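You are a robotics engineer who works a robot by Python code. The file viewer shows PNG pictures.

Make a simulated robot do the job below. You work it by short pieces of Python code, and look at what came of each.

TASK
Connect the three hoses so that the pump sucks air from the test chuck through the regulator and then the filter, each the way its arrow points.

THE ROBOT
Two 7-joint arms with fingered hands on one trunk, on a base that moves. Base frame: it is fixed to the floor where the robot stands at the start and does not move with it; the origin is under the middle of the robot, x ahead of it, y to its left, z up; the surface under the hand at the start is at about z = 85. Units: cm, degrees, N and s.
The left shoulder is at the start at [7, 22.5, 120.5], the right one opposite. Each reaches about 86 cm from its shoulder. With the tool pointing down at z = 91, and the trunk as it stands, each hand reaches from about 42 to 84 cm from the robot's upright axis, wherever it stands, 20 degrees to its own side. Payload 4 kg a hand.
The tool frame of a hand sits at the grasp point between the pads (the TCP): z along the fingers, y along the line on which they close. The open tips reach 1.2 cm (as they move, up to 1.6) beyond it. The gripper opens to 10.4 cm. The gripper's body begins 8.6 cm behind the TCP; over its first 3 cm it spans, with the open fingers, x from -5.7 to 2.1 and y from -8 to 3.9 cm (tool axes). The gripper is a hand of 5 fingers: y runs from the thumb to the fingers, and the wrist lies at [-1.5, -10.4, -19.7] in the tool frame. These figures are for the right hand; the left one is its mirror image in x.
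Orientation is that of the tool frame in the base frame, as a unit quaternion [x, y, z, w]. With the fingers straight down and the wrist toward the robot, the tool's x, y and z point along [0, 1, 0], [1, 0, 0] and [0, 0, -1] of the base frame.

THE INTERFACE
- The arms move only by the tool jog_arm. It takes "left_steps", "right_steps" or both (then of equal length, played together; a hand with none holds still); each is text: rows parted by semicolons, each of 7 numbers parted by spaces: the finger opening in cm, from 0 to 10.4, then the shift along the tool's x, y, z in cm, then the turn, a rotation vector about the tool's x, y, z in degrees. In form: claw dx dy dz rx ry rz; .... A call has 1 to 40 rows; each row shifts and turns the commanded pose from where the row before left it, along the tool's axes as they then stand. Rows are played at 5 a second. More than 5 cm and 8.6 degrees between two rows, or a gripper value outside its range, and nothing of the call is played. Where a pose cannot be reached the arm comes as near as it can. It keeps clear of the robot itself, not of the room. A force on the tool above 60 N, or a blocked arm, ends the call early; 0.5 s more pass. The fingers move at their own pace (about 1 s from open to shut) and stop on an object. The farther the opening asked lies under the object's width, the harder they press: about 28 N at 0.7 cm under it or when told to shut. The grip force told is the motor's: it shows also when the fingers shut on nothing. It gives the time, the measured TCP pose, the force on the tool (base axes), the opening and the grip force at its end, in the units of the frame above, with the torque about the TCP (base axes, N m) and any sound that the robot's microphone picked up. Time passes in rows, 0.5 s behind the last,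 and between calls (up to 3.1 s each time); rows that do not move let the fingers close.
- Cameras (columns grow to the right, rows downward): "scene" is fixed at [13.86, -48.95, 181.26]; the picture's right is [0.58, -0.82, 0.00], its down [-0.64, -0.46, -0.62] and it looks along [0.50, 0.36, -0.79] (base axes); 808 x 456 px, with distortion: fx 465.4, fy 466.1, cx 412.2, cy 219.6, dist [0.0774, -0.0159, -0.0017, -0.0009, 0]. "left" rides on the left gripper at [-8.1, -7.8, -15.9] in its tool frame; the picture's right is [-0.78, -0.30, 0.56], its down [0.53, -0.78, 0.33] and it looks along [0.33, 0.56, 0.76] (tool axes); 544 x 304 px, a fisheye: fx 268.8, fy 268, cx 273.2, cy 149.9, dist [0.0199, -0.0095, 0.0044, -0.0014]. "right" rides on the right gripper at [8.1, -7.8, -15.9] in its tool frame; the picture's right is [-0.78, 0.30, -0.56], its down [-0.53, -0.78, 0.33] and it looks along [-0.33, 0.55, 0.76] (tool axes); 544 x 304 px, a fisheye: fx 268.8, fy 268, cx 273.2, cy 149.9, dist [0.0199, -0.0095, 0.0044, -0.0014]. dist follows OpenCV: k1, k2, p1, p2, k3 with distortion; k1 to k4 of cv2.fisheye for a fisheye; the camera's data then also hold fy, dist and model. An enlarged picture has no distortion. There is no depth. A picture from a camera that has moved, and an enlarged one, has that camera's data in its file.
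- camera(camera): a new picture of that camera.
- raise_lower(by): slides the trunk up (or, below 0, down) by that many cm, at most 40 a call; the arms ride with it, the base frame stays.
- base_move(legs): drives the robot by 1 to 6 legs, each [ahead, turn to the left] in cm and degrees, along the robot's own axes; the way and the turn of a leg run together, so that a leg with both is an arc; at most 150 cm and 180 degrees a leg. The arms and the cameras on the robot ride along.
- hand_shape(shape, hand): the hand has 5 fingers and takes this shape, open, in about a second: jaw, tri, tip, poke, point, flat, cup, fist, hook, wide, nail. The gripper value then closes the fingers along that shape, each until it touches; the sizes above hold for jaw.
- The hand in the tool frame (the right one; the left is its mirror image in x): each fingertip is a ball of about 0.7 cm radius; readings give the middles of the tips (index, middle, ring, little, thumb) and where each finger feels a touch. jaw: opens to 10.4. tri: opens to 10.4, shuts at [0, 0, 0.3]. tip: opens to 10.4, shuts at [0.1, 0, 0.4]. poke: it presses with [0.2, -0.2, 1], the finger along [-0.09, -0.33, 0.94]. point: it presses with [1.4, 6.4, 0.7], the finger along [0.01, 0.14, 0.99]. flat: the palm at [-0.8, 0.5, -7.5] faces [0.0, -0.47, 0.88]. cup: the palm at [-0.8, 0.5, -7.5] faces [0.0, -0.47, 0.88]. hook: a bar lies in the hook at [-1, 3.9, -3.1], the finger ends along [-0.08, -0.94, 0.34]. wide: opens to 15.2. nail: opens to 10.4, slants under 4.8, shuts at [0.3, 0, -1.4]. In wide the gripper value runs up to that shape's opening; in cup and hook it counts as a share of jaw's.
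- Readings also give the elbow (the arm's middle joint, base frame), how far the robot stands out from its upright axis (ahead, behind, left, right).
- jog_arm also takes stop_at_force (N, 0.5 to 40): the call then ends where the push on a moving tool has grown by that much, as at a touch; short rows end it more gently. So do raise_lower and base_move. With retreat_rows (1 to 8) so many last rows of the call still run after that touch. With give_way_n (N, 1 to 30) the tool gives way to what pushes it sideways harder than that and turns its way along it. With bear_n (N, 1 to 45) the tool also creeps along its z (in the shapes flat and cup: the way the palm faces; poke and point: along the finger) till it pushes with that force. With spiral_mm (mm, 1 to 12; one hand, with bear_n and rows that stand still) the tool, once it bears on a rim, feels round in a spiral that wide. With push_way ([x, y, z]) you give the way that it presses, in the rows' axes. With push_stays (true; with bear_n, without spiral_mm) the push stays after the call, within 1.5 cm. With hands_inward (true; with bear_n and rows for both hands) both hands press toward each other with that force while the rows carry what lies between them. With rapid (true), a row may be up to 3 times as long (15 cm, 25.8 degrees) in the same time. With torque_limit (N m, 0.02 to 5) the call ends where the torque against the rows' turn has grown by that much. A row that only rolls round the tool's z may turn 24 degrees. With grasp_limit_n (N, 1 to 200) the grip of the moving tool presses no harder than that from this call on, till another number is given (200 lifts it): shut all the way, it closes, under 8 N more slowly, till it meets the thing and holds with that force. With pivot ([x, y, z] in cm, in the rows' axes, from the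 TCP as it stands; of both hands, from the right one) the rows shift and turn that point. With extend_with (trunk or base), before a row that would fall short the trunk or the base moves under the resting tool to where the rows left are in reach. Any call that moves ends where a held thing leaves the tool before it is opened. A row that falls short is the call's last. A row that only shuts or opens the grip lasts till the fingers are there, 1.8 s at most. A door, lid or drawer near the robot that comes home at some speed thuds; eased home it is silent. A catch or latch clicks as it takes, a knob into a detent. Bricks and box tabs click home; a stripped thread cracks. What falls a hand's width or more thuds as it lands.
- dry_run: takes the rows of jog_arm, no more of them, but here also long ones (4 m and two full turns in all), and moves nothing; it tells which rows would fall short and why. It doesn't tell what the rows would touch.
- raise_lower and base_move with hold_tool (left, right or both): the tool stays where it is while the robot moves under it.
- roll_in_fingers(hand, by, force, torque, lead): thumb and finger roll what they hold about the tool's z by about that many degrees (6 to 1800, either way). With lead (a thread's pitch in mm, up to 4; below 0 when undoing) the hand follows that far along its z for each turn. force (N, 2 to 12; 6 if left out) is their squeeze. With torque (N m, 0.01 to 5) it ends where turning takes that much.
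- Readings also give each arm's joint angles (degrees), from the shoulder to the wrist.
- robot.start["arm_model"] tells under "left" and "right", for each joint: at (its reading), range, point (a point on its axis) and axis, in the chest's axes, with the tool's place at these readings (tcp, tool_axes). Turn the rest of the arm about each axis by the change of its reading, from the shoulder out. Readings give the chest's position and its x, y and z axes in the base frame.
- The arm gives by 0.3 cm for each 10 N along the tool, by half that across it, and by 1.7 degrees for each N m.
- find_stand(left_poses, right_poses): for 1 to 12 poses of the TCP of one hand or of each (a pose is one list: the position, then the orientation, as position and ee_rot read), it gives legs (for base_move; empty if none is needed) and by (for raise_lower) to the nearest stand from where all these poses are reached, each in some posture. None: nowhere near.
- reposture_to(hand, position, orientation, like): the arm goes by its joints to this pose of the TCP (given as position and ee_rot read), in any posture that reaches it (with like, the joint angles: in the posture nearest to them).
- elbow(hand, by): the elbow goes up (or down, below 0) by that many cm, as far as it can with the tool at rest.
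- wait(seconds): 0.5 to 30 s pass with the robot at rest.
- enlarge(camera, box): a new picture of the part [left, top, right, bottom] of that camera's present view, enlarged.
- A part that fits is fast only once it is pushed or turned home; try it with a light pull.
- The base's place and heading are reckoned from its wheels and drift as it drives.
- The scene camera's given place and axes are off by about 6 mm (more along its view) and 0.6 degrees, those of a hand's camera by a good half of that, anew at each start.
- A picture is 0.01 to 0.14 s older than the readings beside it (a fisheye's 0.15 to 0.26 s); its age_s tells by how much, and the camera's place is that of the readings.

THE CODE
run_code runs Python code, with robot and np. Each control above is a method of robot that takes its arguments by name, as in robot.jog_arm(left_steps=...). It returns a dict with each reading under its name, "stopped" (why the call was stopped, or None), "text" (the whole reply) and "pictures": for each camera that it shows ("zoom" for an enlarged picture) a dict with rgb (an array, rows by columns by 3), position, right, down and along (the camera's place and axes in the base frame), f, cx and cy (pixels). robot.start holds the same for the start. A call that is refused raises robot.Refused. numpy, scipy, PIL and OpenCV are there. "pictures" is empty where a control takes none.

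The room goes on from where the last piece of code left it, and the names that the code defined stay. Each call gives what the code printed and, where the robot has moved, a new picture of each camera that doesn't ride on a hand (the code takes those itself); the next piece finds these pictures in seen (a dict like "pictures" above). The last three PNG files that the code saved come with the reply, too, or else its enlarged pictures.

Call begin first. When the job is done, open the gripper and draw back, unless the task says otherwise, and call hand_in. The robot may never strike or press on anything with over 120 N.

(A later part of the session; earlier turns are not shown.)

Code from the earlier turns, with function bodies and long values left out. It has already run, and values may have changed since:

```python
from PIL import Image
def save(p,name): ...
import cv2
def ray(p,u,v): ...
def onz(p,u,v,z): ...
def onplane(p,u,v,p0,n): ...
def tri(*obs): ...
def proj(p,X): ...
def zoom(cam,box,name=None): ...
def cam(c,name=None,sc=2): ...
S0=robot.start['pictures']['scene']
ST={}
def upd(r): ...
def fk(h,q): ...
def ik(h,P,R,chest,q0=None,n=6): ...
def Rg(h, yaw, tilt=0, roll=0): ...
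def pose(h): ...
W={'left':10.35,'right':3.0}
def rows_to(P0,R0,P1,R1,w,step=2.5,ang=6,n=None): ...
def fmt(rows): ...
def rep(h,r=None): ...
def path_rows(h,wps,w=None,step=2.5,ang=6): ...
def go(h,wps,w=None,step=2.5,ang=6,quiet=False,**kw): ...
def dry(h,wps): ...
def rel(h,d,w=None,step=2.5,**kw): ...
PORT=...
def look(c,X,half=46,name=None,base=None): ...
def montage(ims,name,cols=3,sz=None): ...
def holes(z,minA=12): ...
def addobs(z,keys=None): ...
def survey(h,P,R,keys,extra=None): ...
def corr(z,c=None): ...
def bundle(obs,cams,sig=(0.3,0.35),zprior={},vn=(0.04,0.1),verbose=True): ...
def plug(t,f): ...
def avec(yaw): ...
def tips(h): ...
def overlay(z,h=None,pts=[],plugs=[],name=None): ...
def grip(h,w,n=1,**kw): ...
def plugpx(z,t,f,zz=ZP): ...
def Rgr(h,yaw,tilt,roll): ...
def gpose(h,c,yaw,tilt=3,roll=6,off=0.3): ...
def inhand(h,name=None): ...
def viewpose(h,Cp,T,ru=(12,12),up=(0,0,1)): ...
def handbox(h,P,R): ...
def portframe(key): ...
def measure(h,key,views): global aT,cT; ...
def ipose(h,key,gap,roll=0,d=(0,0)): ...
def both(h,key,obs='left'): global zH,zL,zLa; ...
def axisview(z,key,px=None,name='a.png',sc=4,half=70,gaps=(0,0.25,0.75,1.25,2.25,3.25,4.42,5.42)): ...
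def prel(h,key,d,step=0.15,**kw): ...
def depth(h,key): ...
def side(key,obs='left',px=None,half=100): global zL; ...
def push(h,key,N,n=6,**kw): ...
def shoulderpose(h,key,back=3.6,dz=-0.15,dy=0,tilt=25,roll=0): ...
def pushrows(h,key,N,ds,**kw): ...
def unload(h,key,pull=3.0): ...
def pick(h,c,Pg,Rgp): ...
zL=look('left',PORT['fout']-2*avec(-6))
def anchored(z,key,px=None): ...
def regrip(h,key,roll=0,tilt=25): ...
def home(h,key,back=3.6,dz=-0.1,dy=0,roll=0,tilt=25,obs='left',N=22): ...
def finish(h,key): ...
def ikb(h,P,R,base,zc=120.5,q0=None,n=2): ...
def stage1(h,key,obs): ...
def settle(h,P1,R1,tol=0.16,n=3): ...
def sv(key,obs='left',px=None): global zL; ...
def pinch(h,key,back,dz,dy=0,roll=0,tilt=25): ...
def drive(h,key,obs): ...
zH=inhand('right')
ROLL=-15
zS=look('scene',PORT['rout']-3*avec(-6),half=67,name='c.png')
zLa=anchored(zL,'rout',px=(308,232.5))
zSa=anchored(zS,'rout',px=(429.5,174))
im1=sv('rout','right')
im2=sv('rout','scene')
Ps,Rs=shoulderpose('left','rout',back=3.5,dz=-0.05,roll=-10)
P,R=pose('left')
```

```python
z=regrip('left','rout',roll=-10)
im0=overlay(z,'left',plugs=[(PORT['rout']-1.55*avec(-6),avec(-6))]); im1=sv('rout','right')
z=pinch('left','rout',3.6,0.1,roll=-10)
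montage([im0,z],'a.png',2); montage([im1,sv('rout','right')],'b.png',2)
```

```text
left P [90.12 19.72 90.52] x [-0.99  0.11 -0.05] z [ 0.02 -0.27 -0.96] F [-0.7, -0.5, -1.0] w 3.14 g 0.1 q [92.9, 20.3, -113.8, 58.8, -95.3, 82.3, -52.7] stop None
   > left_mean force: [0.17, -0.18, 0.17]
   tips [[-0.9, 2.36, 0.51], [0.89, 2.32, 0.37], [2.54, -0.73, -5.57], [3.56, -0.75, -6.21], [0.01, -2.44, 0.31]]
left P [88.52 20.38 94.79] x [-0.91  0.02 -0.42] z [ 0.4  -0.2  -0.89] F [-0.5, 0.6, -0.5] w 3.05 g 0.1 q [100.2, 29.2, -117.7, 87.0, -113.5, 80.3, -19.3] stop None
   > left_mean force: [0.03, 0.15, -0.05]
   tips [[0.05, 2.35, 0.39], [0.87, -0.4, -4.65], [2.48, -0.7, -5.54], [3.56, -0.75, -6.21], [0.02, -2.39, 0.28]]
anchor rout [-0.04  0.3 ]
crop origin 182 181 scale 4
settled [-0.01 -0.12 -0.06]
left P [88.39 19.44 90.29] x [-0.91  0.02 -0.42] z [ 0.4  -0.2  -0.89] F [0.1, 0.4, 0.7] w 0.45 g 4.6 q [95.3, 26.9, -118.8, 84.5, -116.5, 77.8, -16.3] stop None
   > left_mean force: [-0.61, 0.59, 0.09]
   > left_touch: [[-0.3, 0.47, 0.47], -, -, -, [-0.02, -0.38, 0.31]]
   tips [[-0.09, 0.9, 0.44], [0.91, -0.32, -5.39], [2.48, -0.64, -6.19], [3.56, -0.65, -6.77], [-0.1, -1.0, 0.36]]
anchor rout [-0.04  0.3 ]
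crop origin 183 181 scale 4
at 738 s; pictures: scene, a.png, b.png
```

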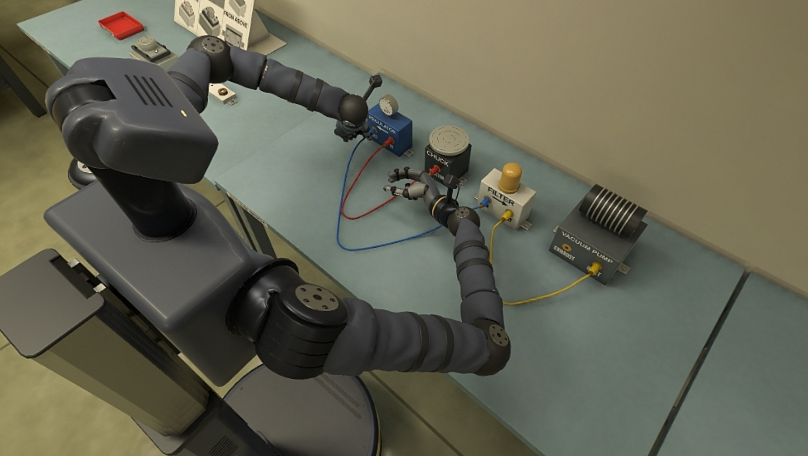

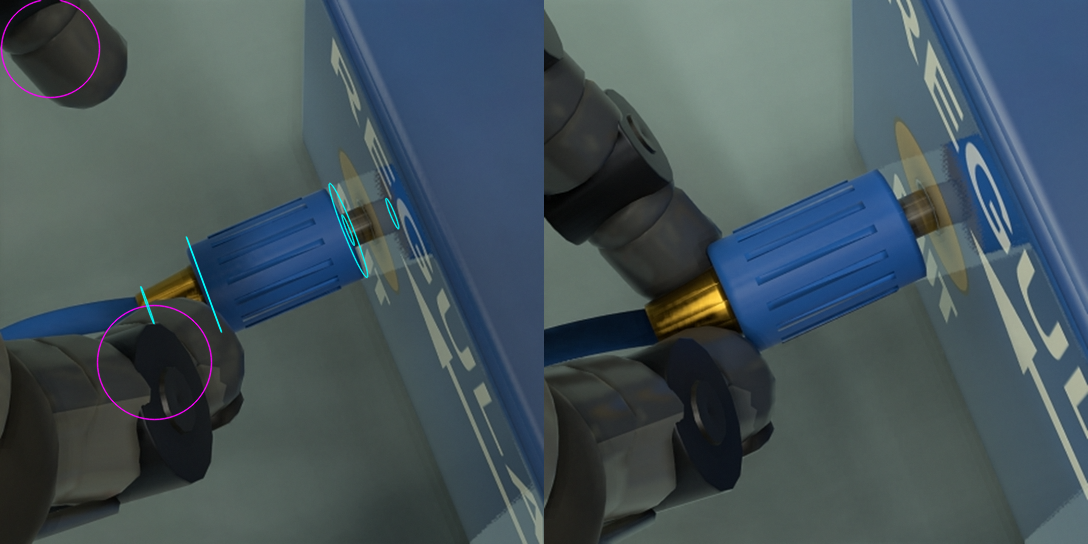

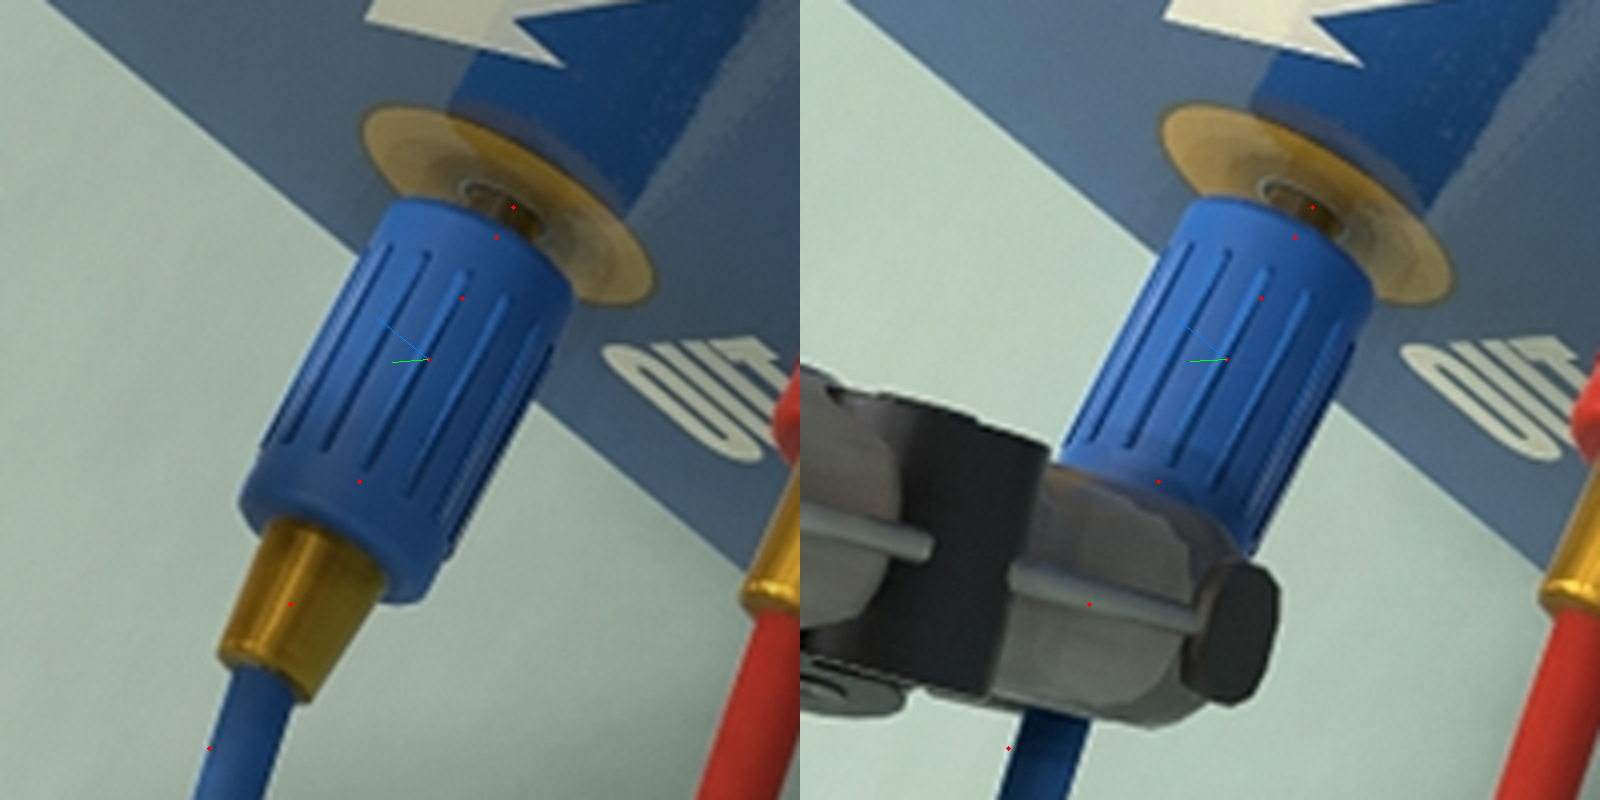

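```python
drive('left','rout','right')
```

```text
left P [88.93 19.49 90.26] x [-0.91  0.01 -0.41] z [ 0.4 -0.2 -0.9] F [-9.9, 3.5, -0.4] w 0.17 g 18.1 q [94.9, 26.0, -118.6, 82.3, -115.7, 77.6, -17.6] stop None
   > left_mean force: [-8.85, 3.63, -0.08]
   > left_touch: [[-0.17, 0.58, 0.47], -, -, -, [0.14, -0.28, 0.35]]
   > heard: snap
  tips [[-0.02, 0.98, 0.51], [0.06, -0.83, 0.15]]
left P [88.97 19.53 90.37] x [-0.91  0.01 -0.41] z [ 0.4  -0.19 -0.9 ] F [-15.1, 4.6, 0.7] w 0.17 g 18.1 q [94.8, 25.8, -118.5, 81.6, -115.5, 77.6, -18.1] stop None
   > left_mean force: [-13.44, 4.44, 0.34]
   > left_touch: [[-0.23, 0.69, 0.53], -, -, -, [0.18, -0.27, 0.31]]
  tips [[-0.02, 0.98, 0.51], [0.18, -0.88, 0.22]]
anchor rout [-0.04  0.3 ]
crop origin 183 181 scale 4
at 742 s; pictures: scene, a.png, b.png
```

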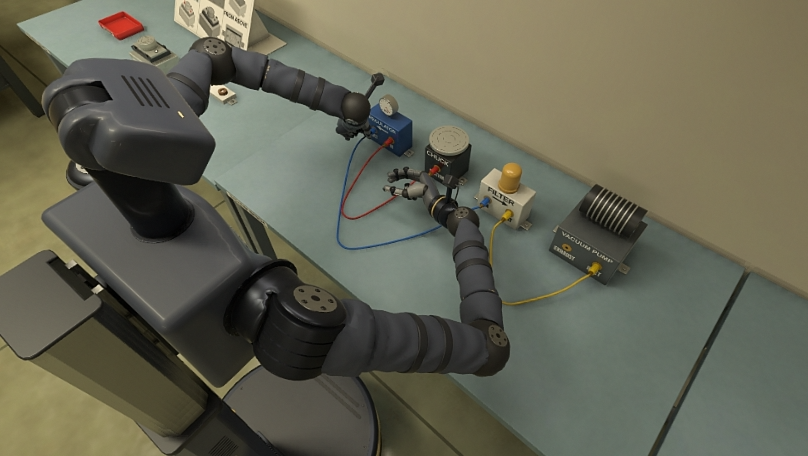

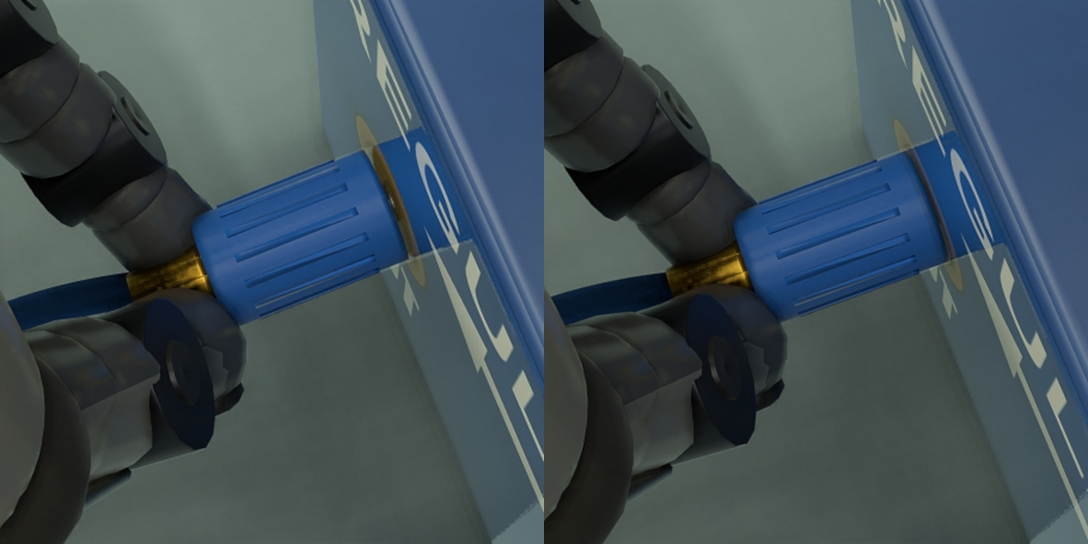

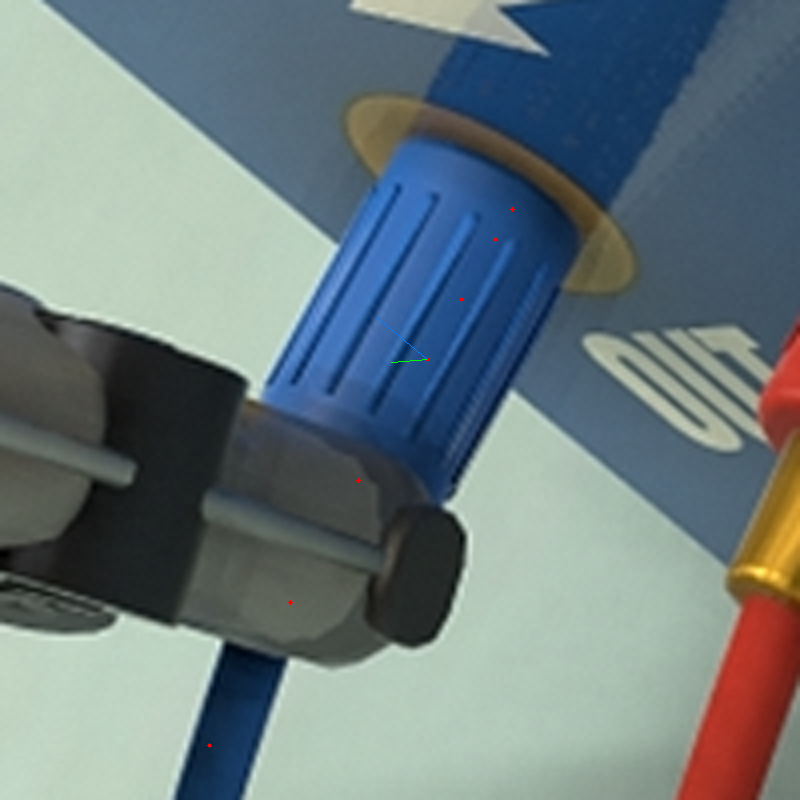

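```python
finish('left','rout')
P,R=pose('left')
wp=[(P+[-6,2,7],None),((68,28,110),Rg('left',-90))]
dry('left',wp); go('left',wp)
def tight(c,key,half=60):
    upd(robot.wait(seconds=0.5)); z=look(c,PORT[key]-1.2*avec(-6)); u,v=proj(corr(z),PORT[key]-1.2*avec(-6))[0]
    x0,y0=int(np.clip(u-110,0,324)),int(np.clip(v-110,0,324))
    return cv2.resize(z['rgb'][y0:y0+220,x0:x0+220],(500,500),interpolation=cv2.INTER_CUBIC)
ims=[tight('right','rout'),tight('right','rin')]
P,R=pose('right')
wp=[(P+[-1,-8,8],None),((72,-16,103),Rg('right',90))]
dry('right',wp); go('right',wp,quiet=True)
go('right',[((77,-14,101),Rg('right',40,15))]); ims.append(tight('right','chuck'))
go('right',[((76,-30,101),Rg('right',30,20))]); ims+= [tight('right','fin'),tight('right','fout')]
go('right',[((74,-52,101),Rg('right',30,20))]); ims.append(tight('right','pin'))
montage(ims,'b.png',3)
```

```text
F [-15.02   2.92   0.4 ] g 18.0
  F [-9.42  2.52  0.58] g 12.2
  F [-3.75  1.01  0.46] g 11.7
  F [-1.09  1.13  0.17] g 12.3
  F [2.3  0.76 0.4 ] g 9.1
left P [88.68 19.63 90.45] x [-0.91  0.02 -0.41] z [ 0.4  -0.2  -0.89] F [-0.6, -1.8, -0.6] w 3.25 g 0.1 q [95.2, 26.9, -118.6, 83.8, -116.4, 77.6, -17.0] stop None
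   > left_mean force: [0.24, 0.05, 0.19]
   tips [[-0.07, 2.21, 0.42], [0.91, -0.38, -4.78], [2.43, -0.67, -5.67], [3.51, -0.74, -6.12], [-0.02, -2.43, 0.31]]
left P [87.92 19.73 94.91] x [-0.91  0.02 -0.41] z [ 0.4  -0.2  -0.89] F [0.3, 0.0, 0.4] w 3.25 g 0.0 q [99.9, 29.1, -116.8, 88.2, -113.8, 81.6, -18.4] stop None
every row is in reach
left fingertips at the last pose, as now bent (base frame): [[70.4, 27.8, 109.5], [67.7, 28.8, 114.6], [67.4, 30.4, 115.4], [67.3, 31.5, 116.1], [65.7, 27.9, 109.6]]
left P [ 67.89  27.85 109.92] x [0. 1. 0.] z [ 0.  0. -1.] F [0.7, 0.0, 0.4] w 3.25 g 0.1 q [133.0, 75.1, -116.6, 133.6, -104.7, 75.6, -117.5] stop None
every row is in reach
right fingertips at the last pose, as now bent (base frame): [[74.0, -15.2, 102.5], [74.0, -16.9, 102.5], [71.3, -18.6, 108.4], [71.2, -19.7, 109.0], [69.9, -16.1, 102.6]]
right P [ 77.19 -13.99 100.92] x [0.74 0.62 0.26] z [ 0.2   0.16 -0.97] F [-1.1, -0.1, 0.6] w 2.69 g 0.0 q [89.5, 34.9, -90.6, 112.5, 50.8, -99.4, 126.4] stop None
right P [ 75.87 -29.93 101.04] x [0.82 0.47 0.34] z [ 0.29  0.17 -0.94] F [-0.4, 0.1, 0.0] w 2.69 g 0.1 q [88.6, 60.3, -90.4, 119.2, 47.2, -90.2, 123.1] stop None
right P [ 74.08 -52.16 100.94] x [0.81 0.47 0.34] z [ 0.29  0.17 -0.94] F [0.0, 0.1, 0.1] w 2.69 g 0.1 q [85.6, 84.5, -87.6, 103.6, 54.0, -64.4, 91.6] stop None
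at 768 s; pictures: scene, a.png, b.png
```

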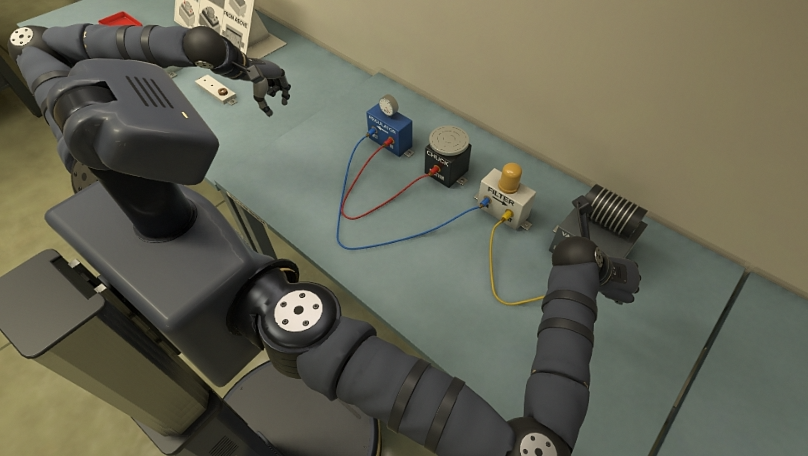

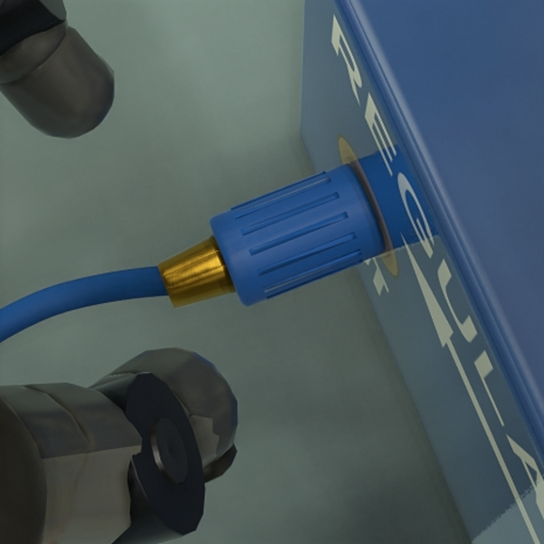

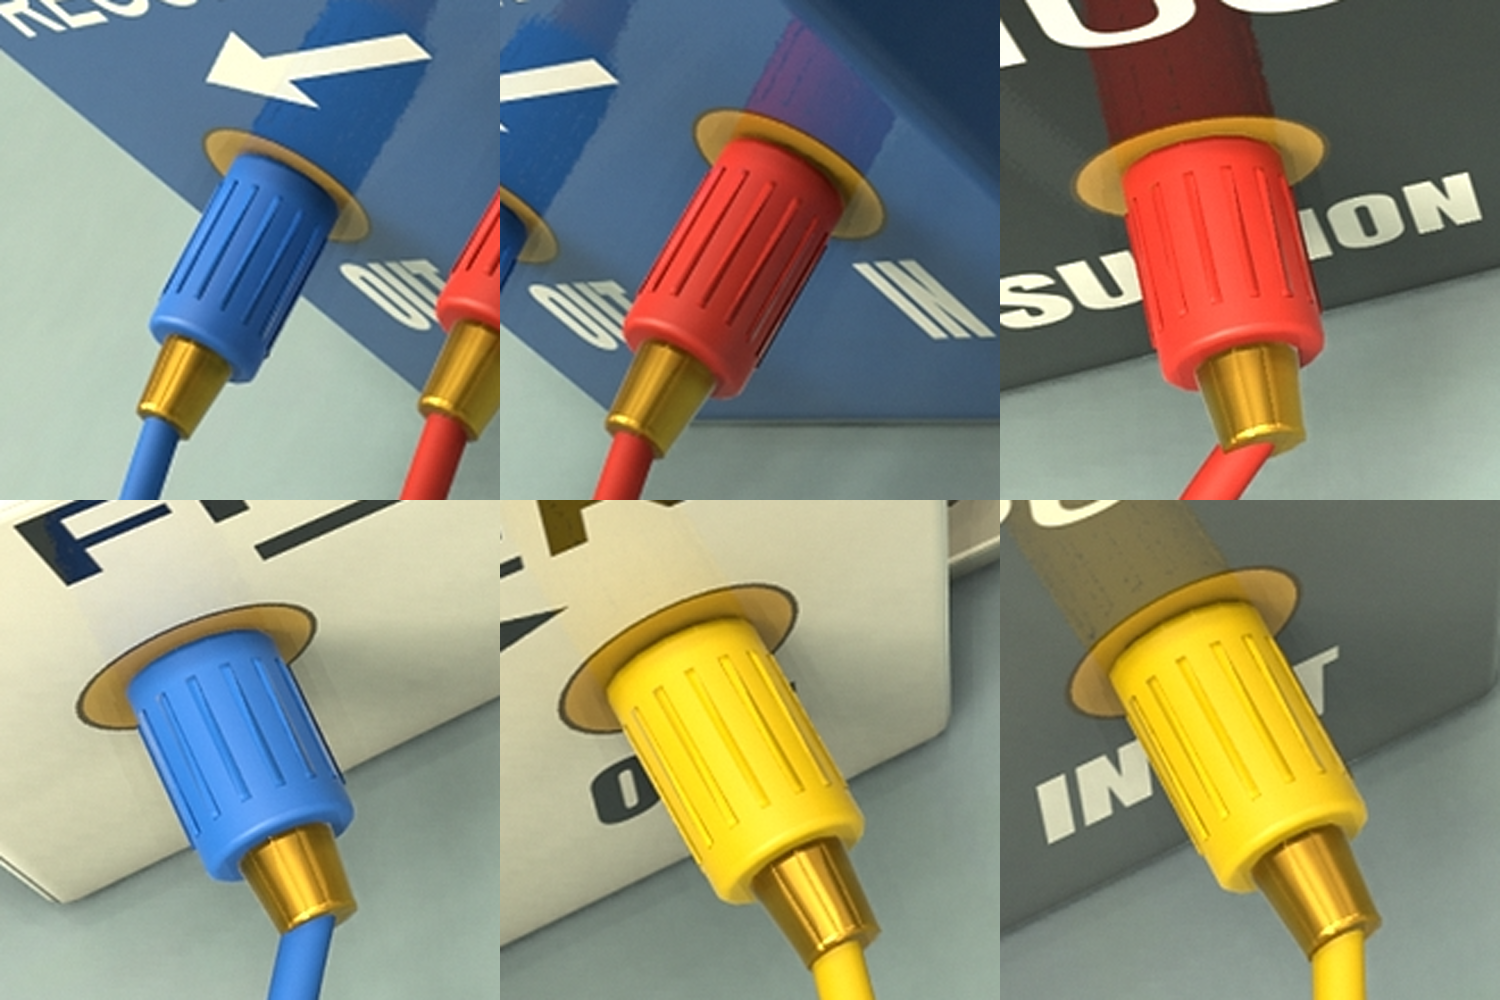

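```python
go('right',[((68,-42,114),Rg('right',90))])
for h in ('left','right'): upd(robot.hand_shape(shape='jaw',hand=h)); W[h]=10.4
r=upd(robot.base_move(legs=[[-22,0]])); print(r['stopped'],r['robot x, y, heading'])
r=upd(robot.wait(seconds=3)); rep('left',r); rep('right')
zoom('scene',[320,85,660,320],'a.png')
s=cam('scene'); montage([S0['rgb'][0:140,80:300].repeat(3,0).repeat(3,1),s['rgb'][0:140,80:300].repeat(3,0).repeat(3,1)],'b.png',2)
```

```text
right P [ 67.92 -41.91 114.05] x [-0.  1. -0.] z [ 0. -0. -1.] F [0.3, 0.7, -0.4] w 2.69 g 0.1 q [97.1, 85.7, -73.2, 111.8, 84.6, -77.6, 23.5] stop None
None [-0.19, 3.33, -2.9]
left P [ 45.52  29.05 109.73] x [0.   1.   0.01] z [ 0.01  0.01 -1.  ] F [-0.2, 0.4, 0.2] w 9.78 g 0.0 q [134.9, 74.8, -119.1, 133.8, -104.9, 74.8, -117.0] stop None
   > left_mean force: [0.01, -0.02, 0.01]
right P [ 45.42 -40.74 114.08] x [0. 1. 0.] z [ 0.01  0.   -1.  ] F [0.2, -0.3, 0.7] w 9.66 g 0.1 q [97.1, 85.7, -73.2, 111.8, 84.7, -77.6, 23.6] stop None
at 778 s; pictures: scene, a.png, b.png
```

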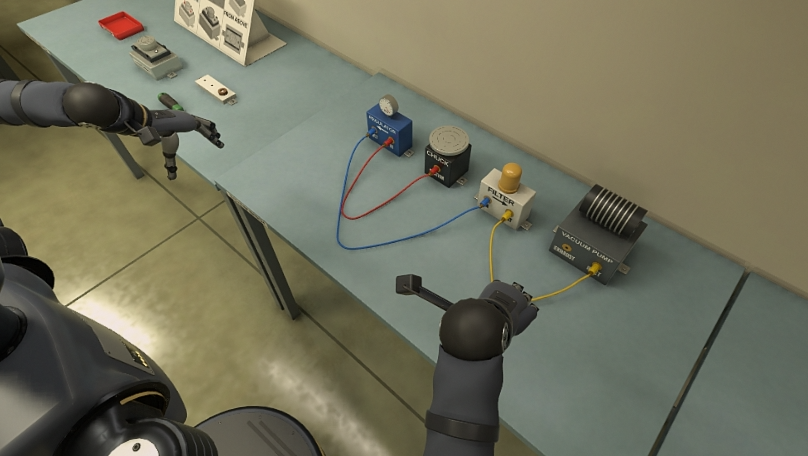

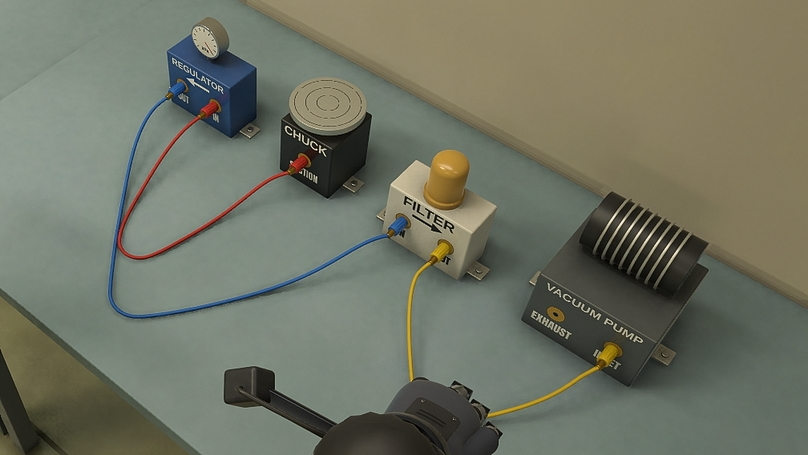

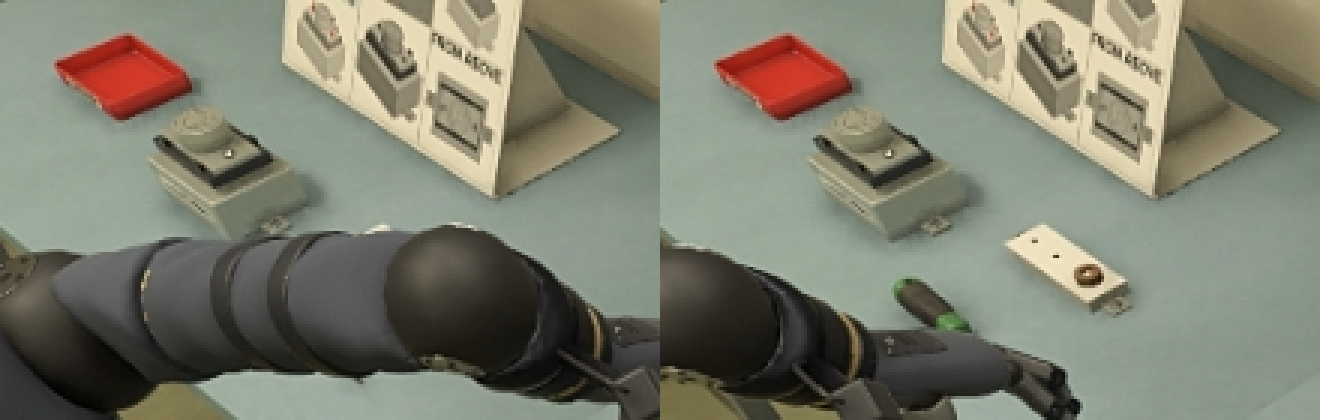

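Request:
hand_in()

```text
Handed in.
```

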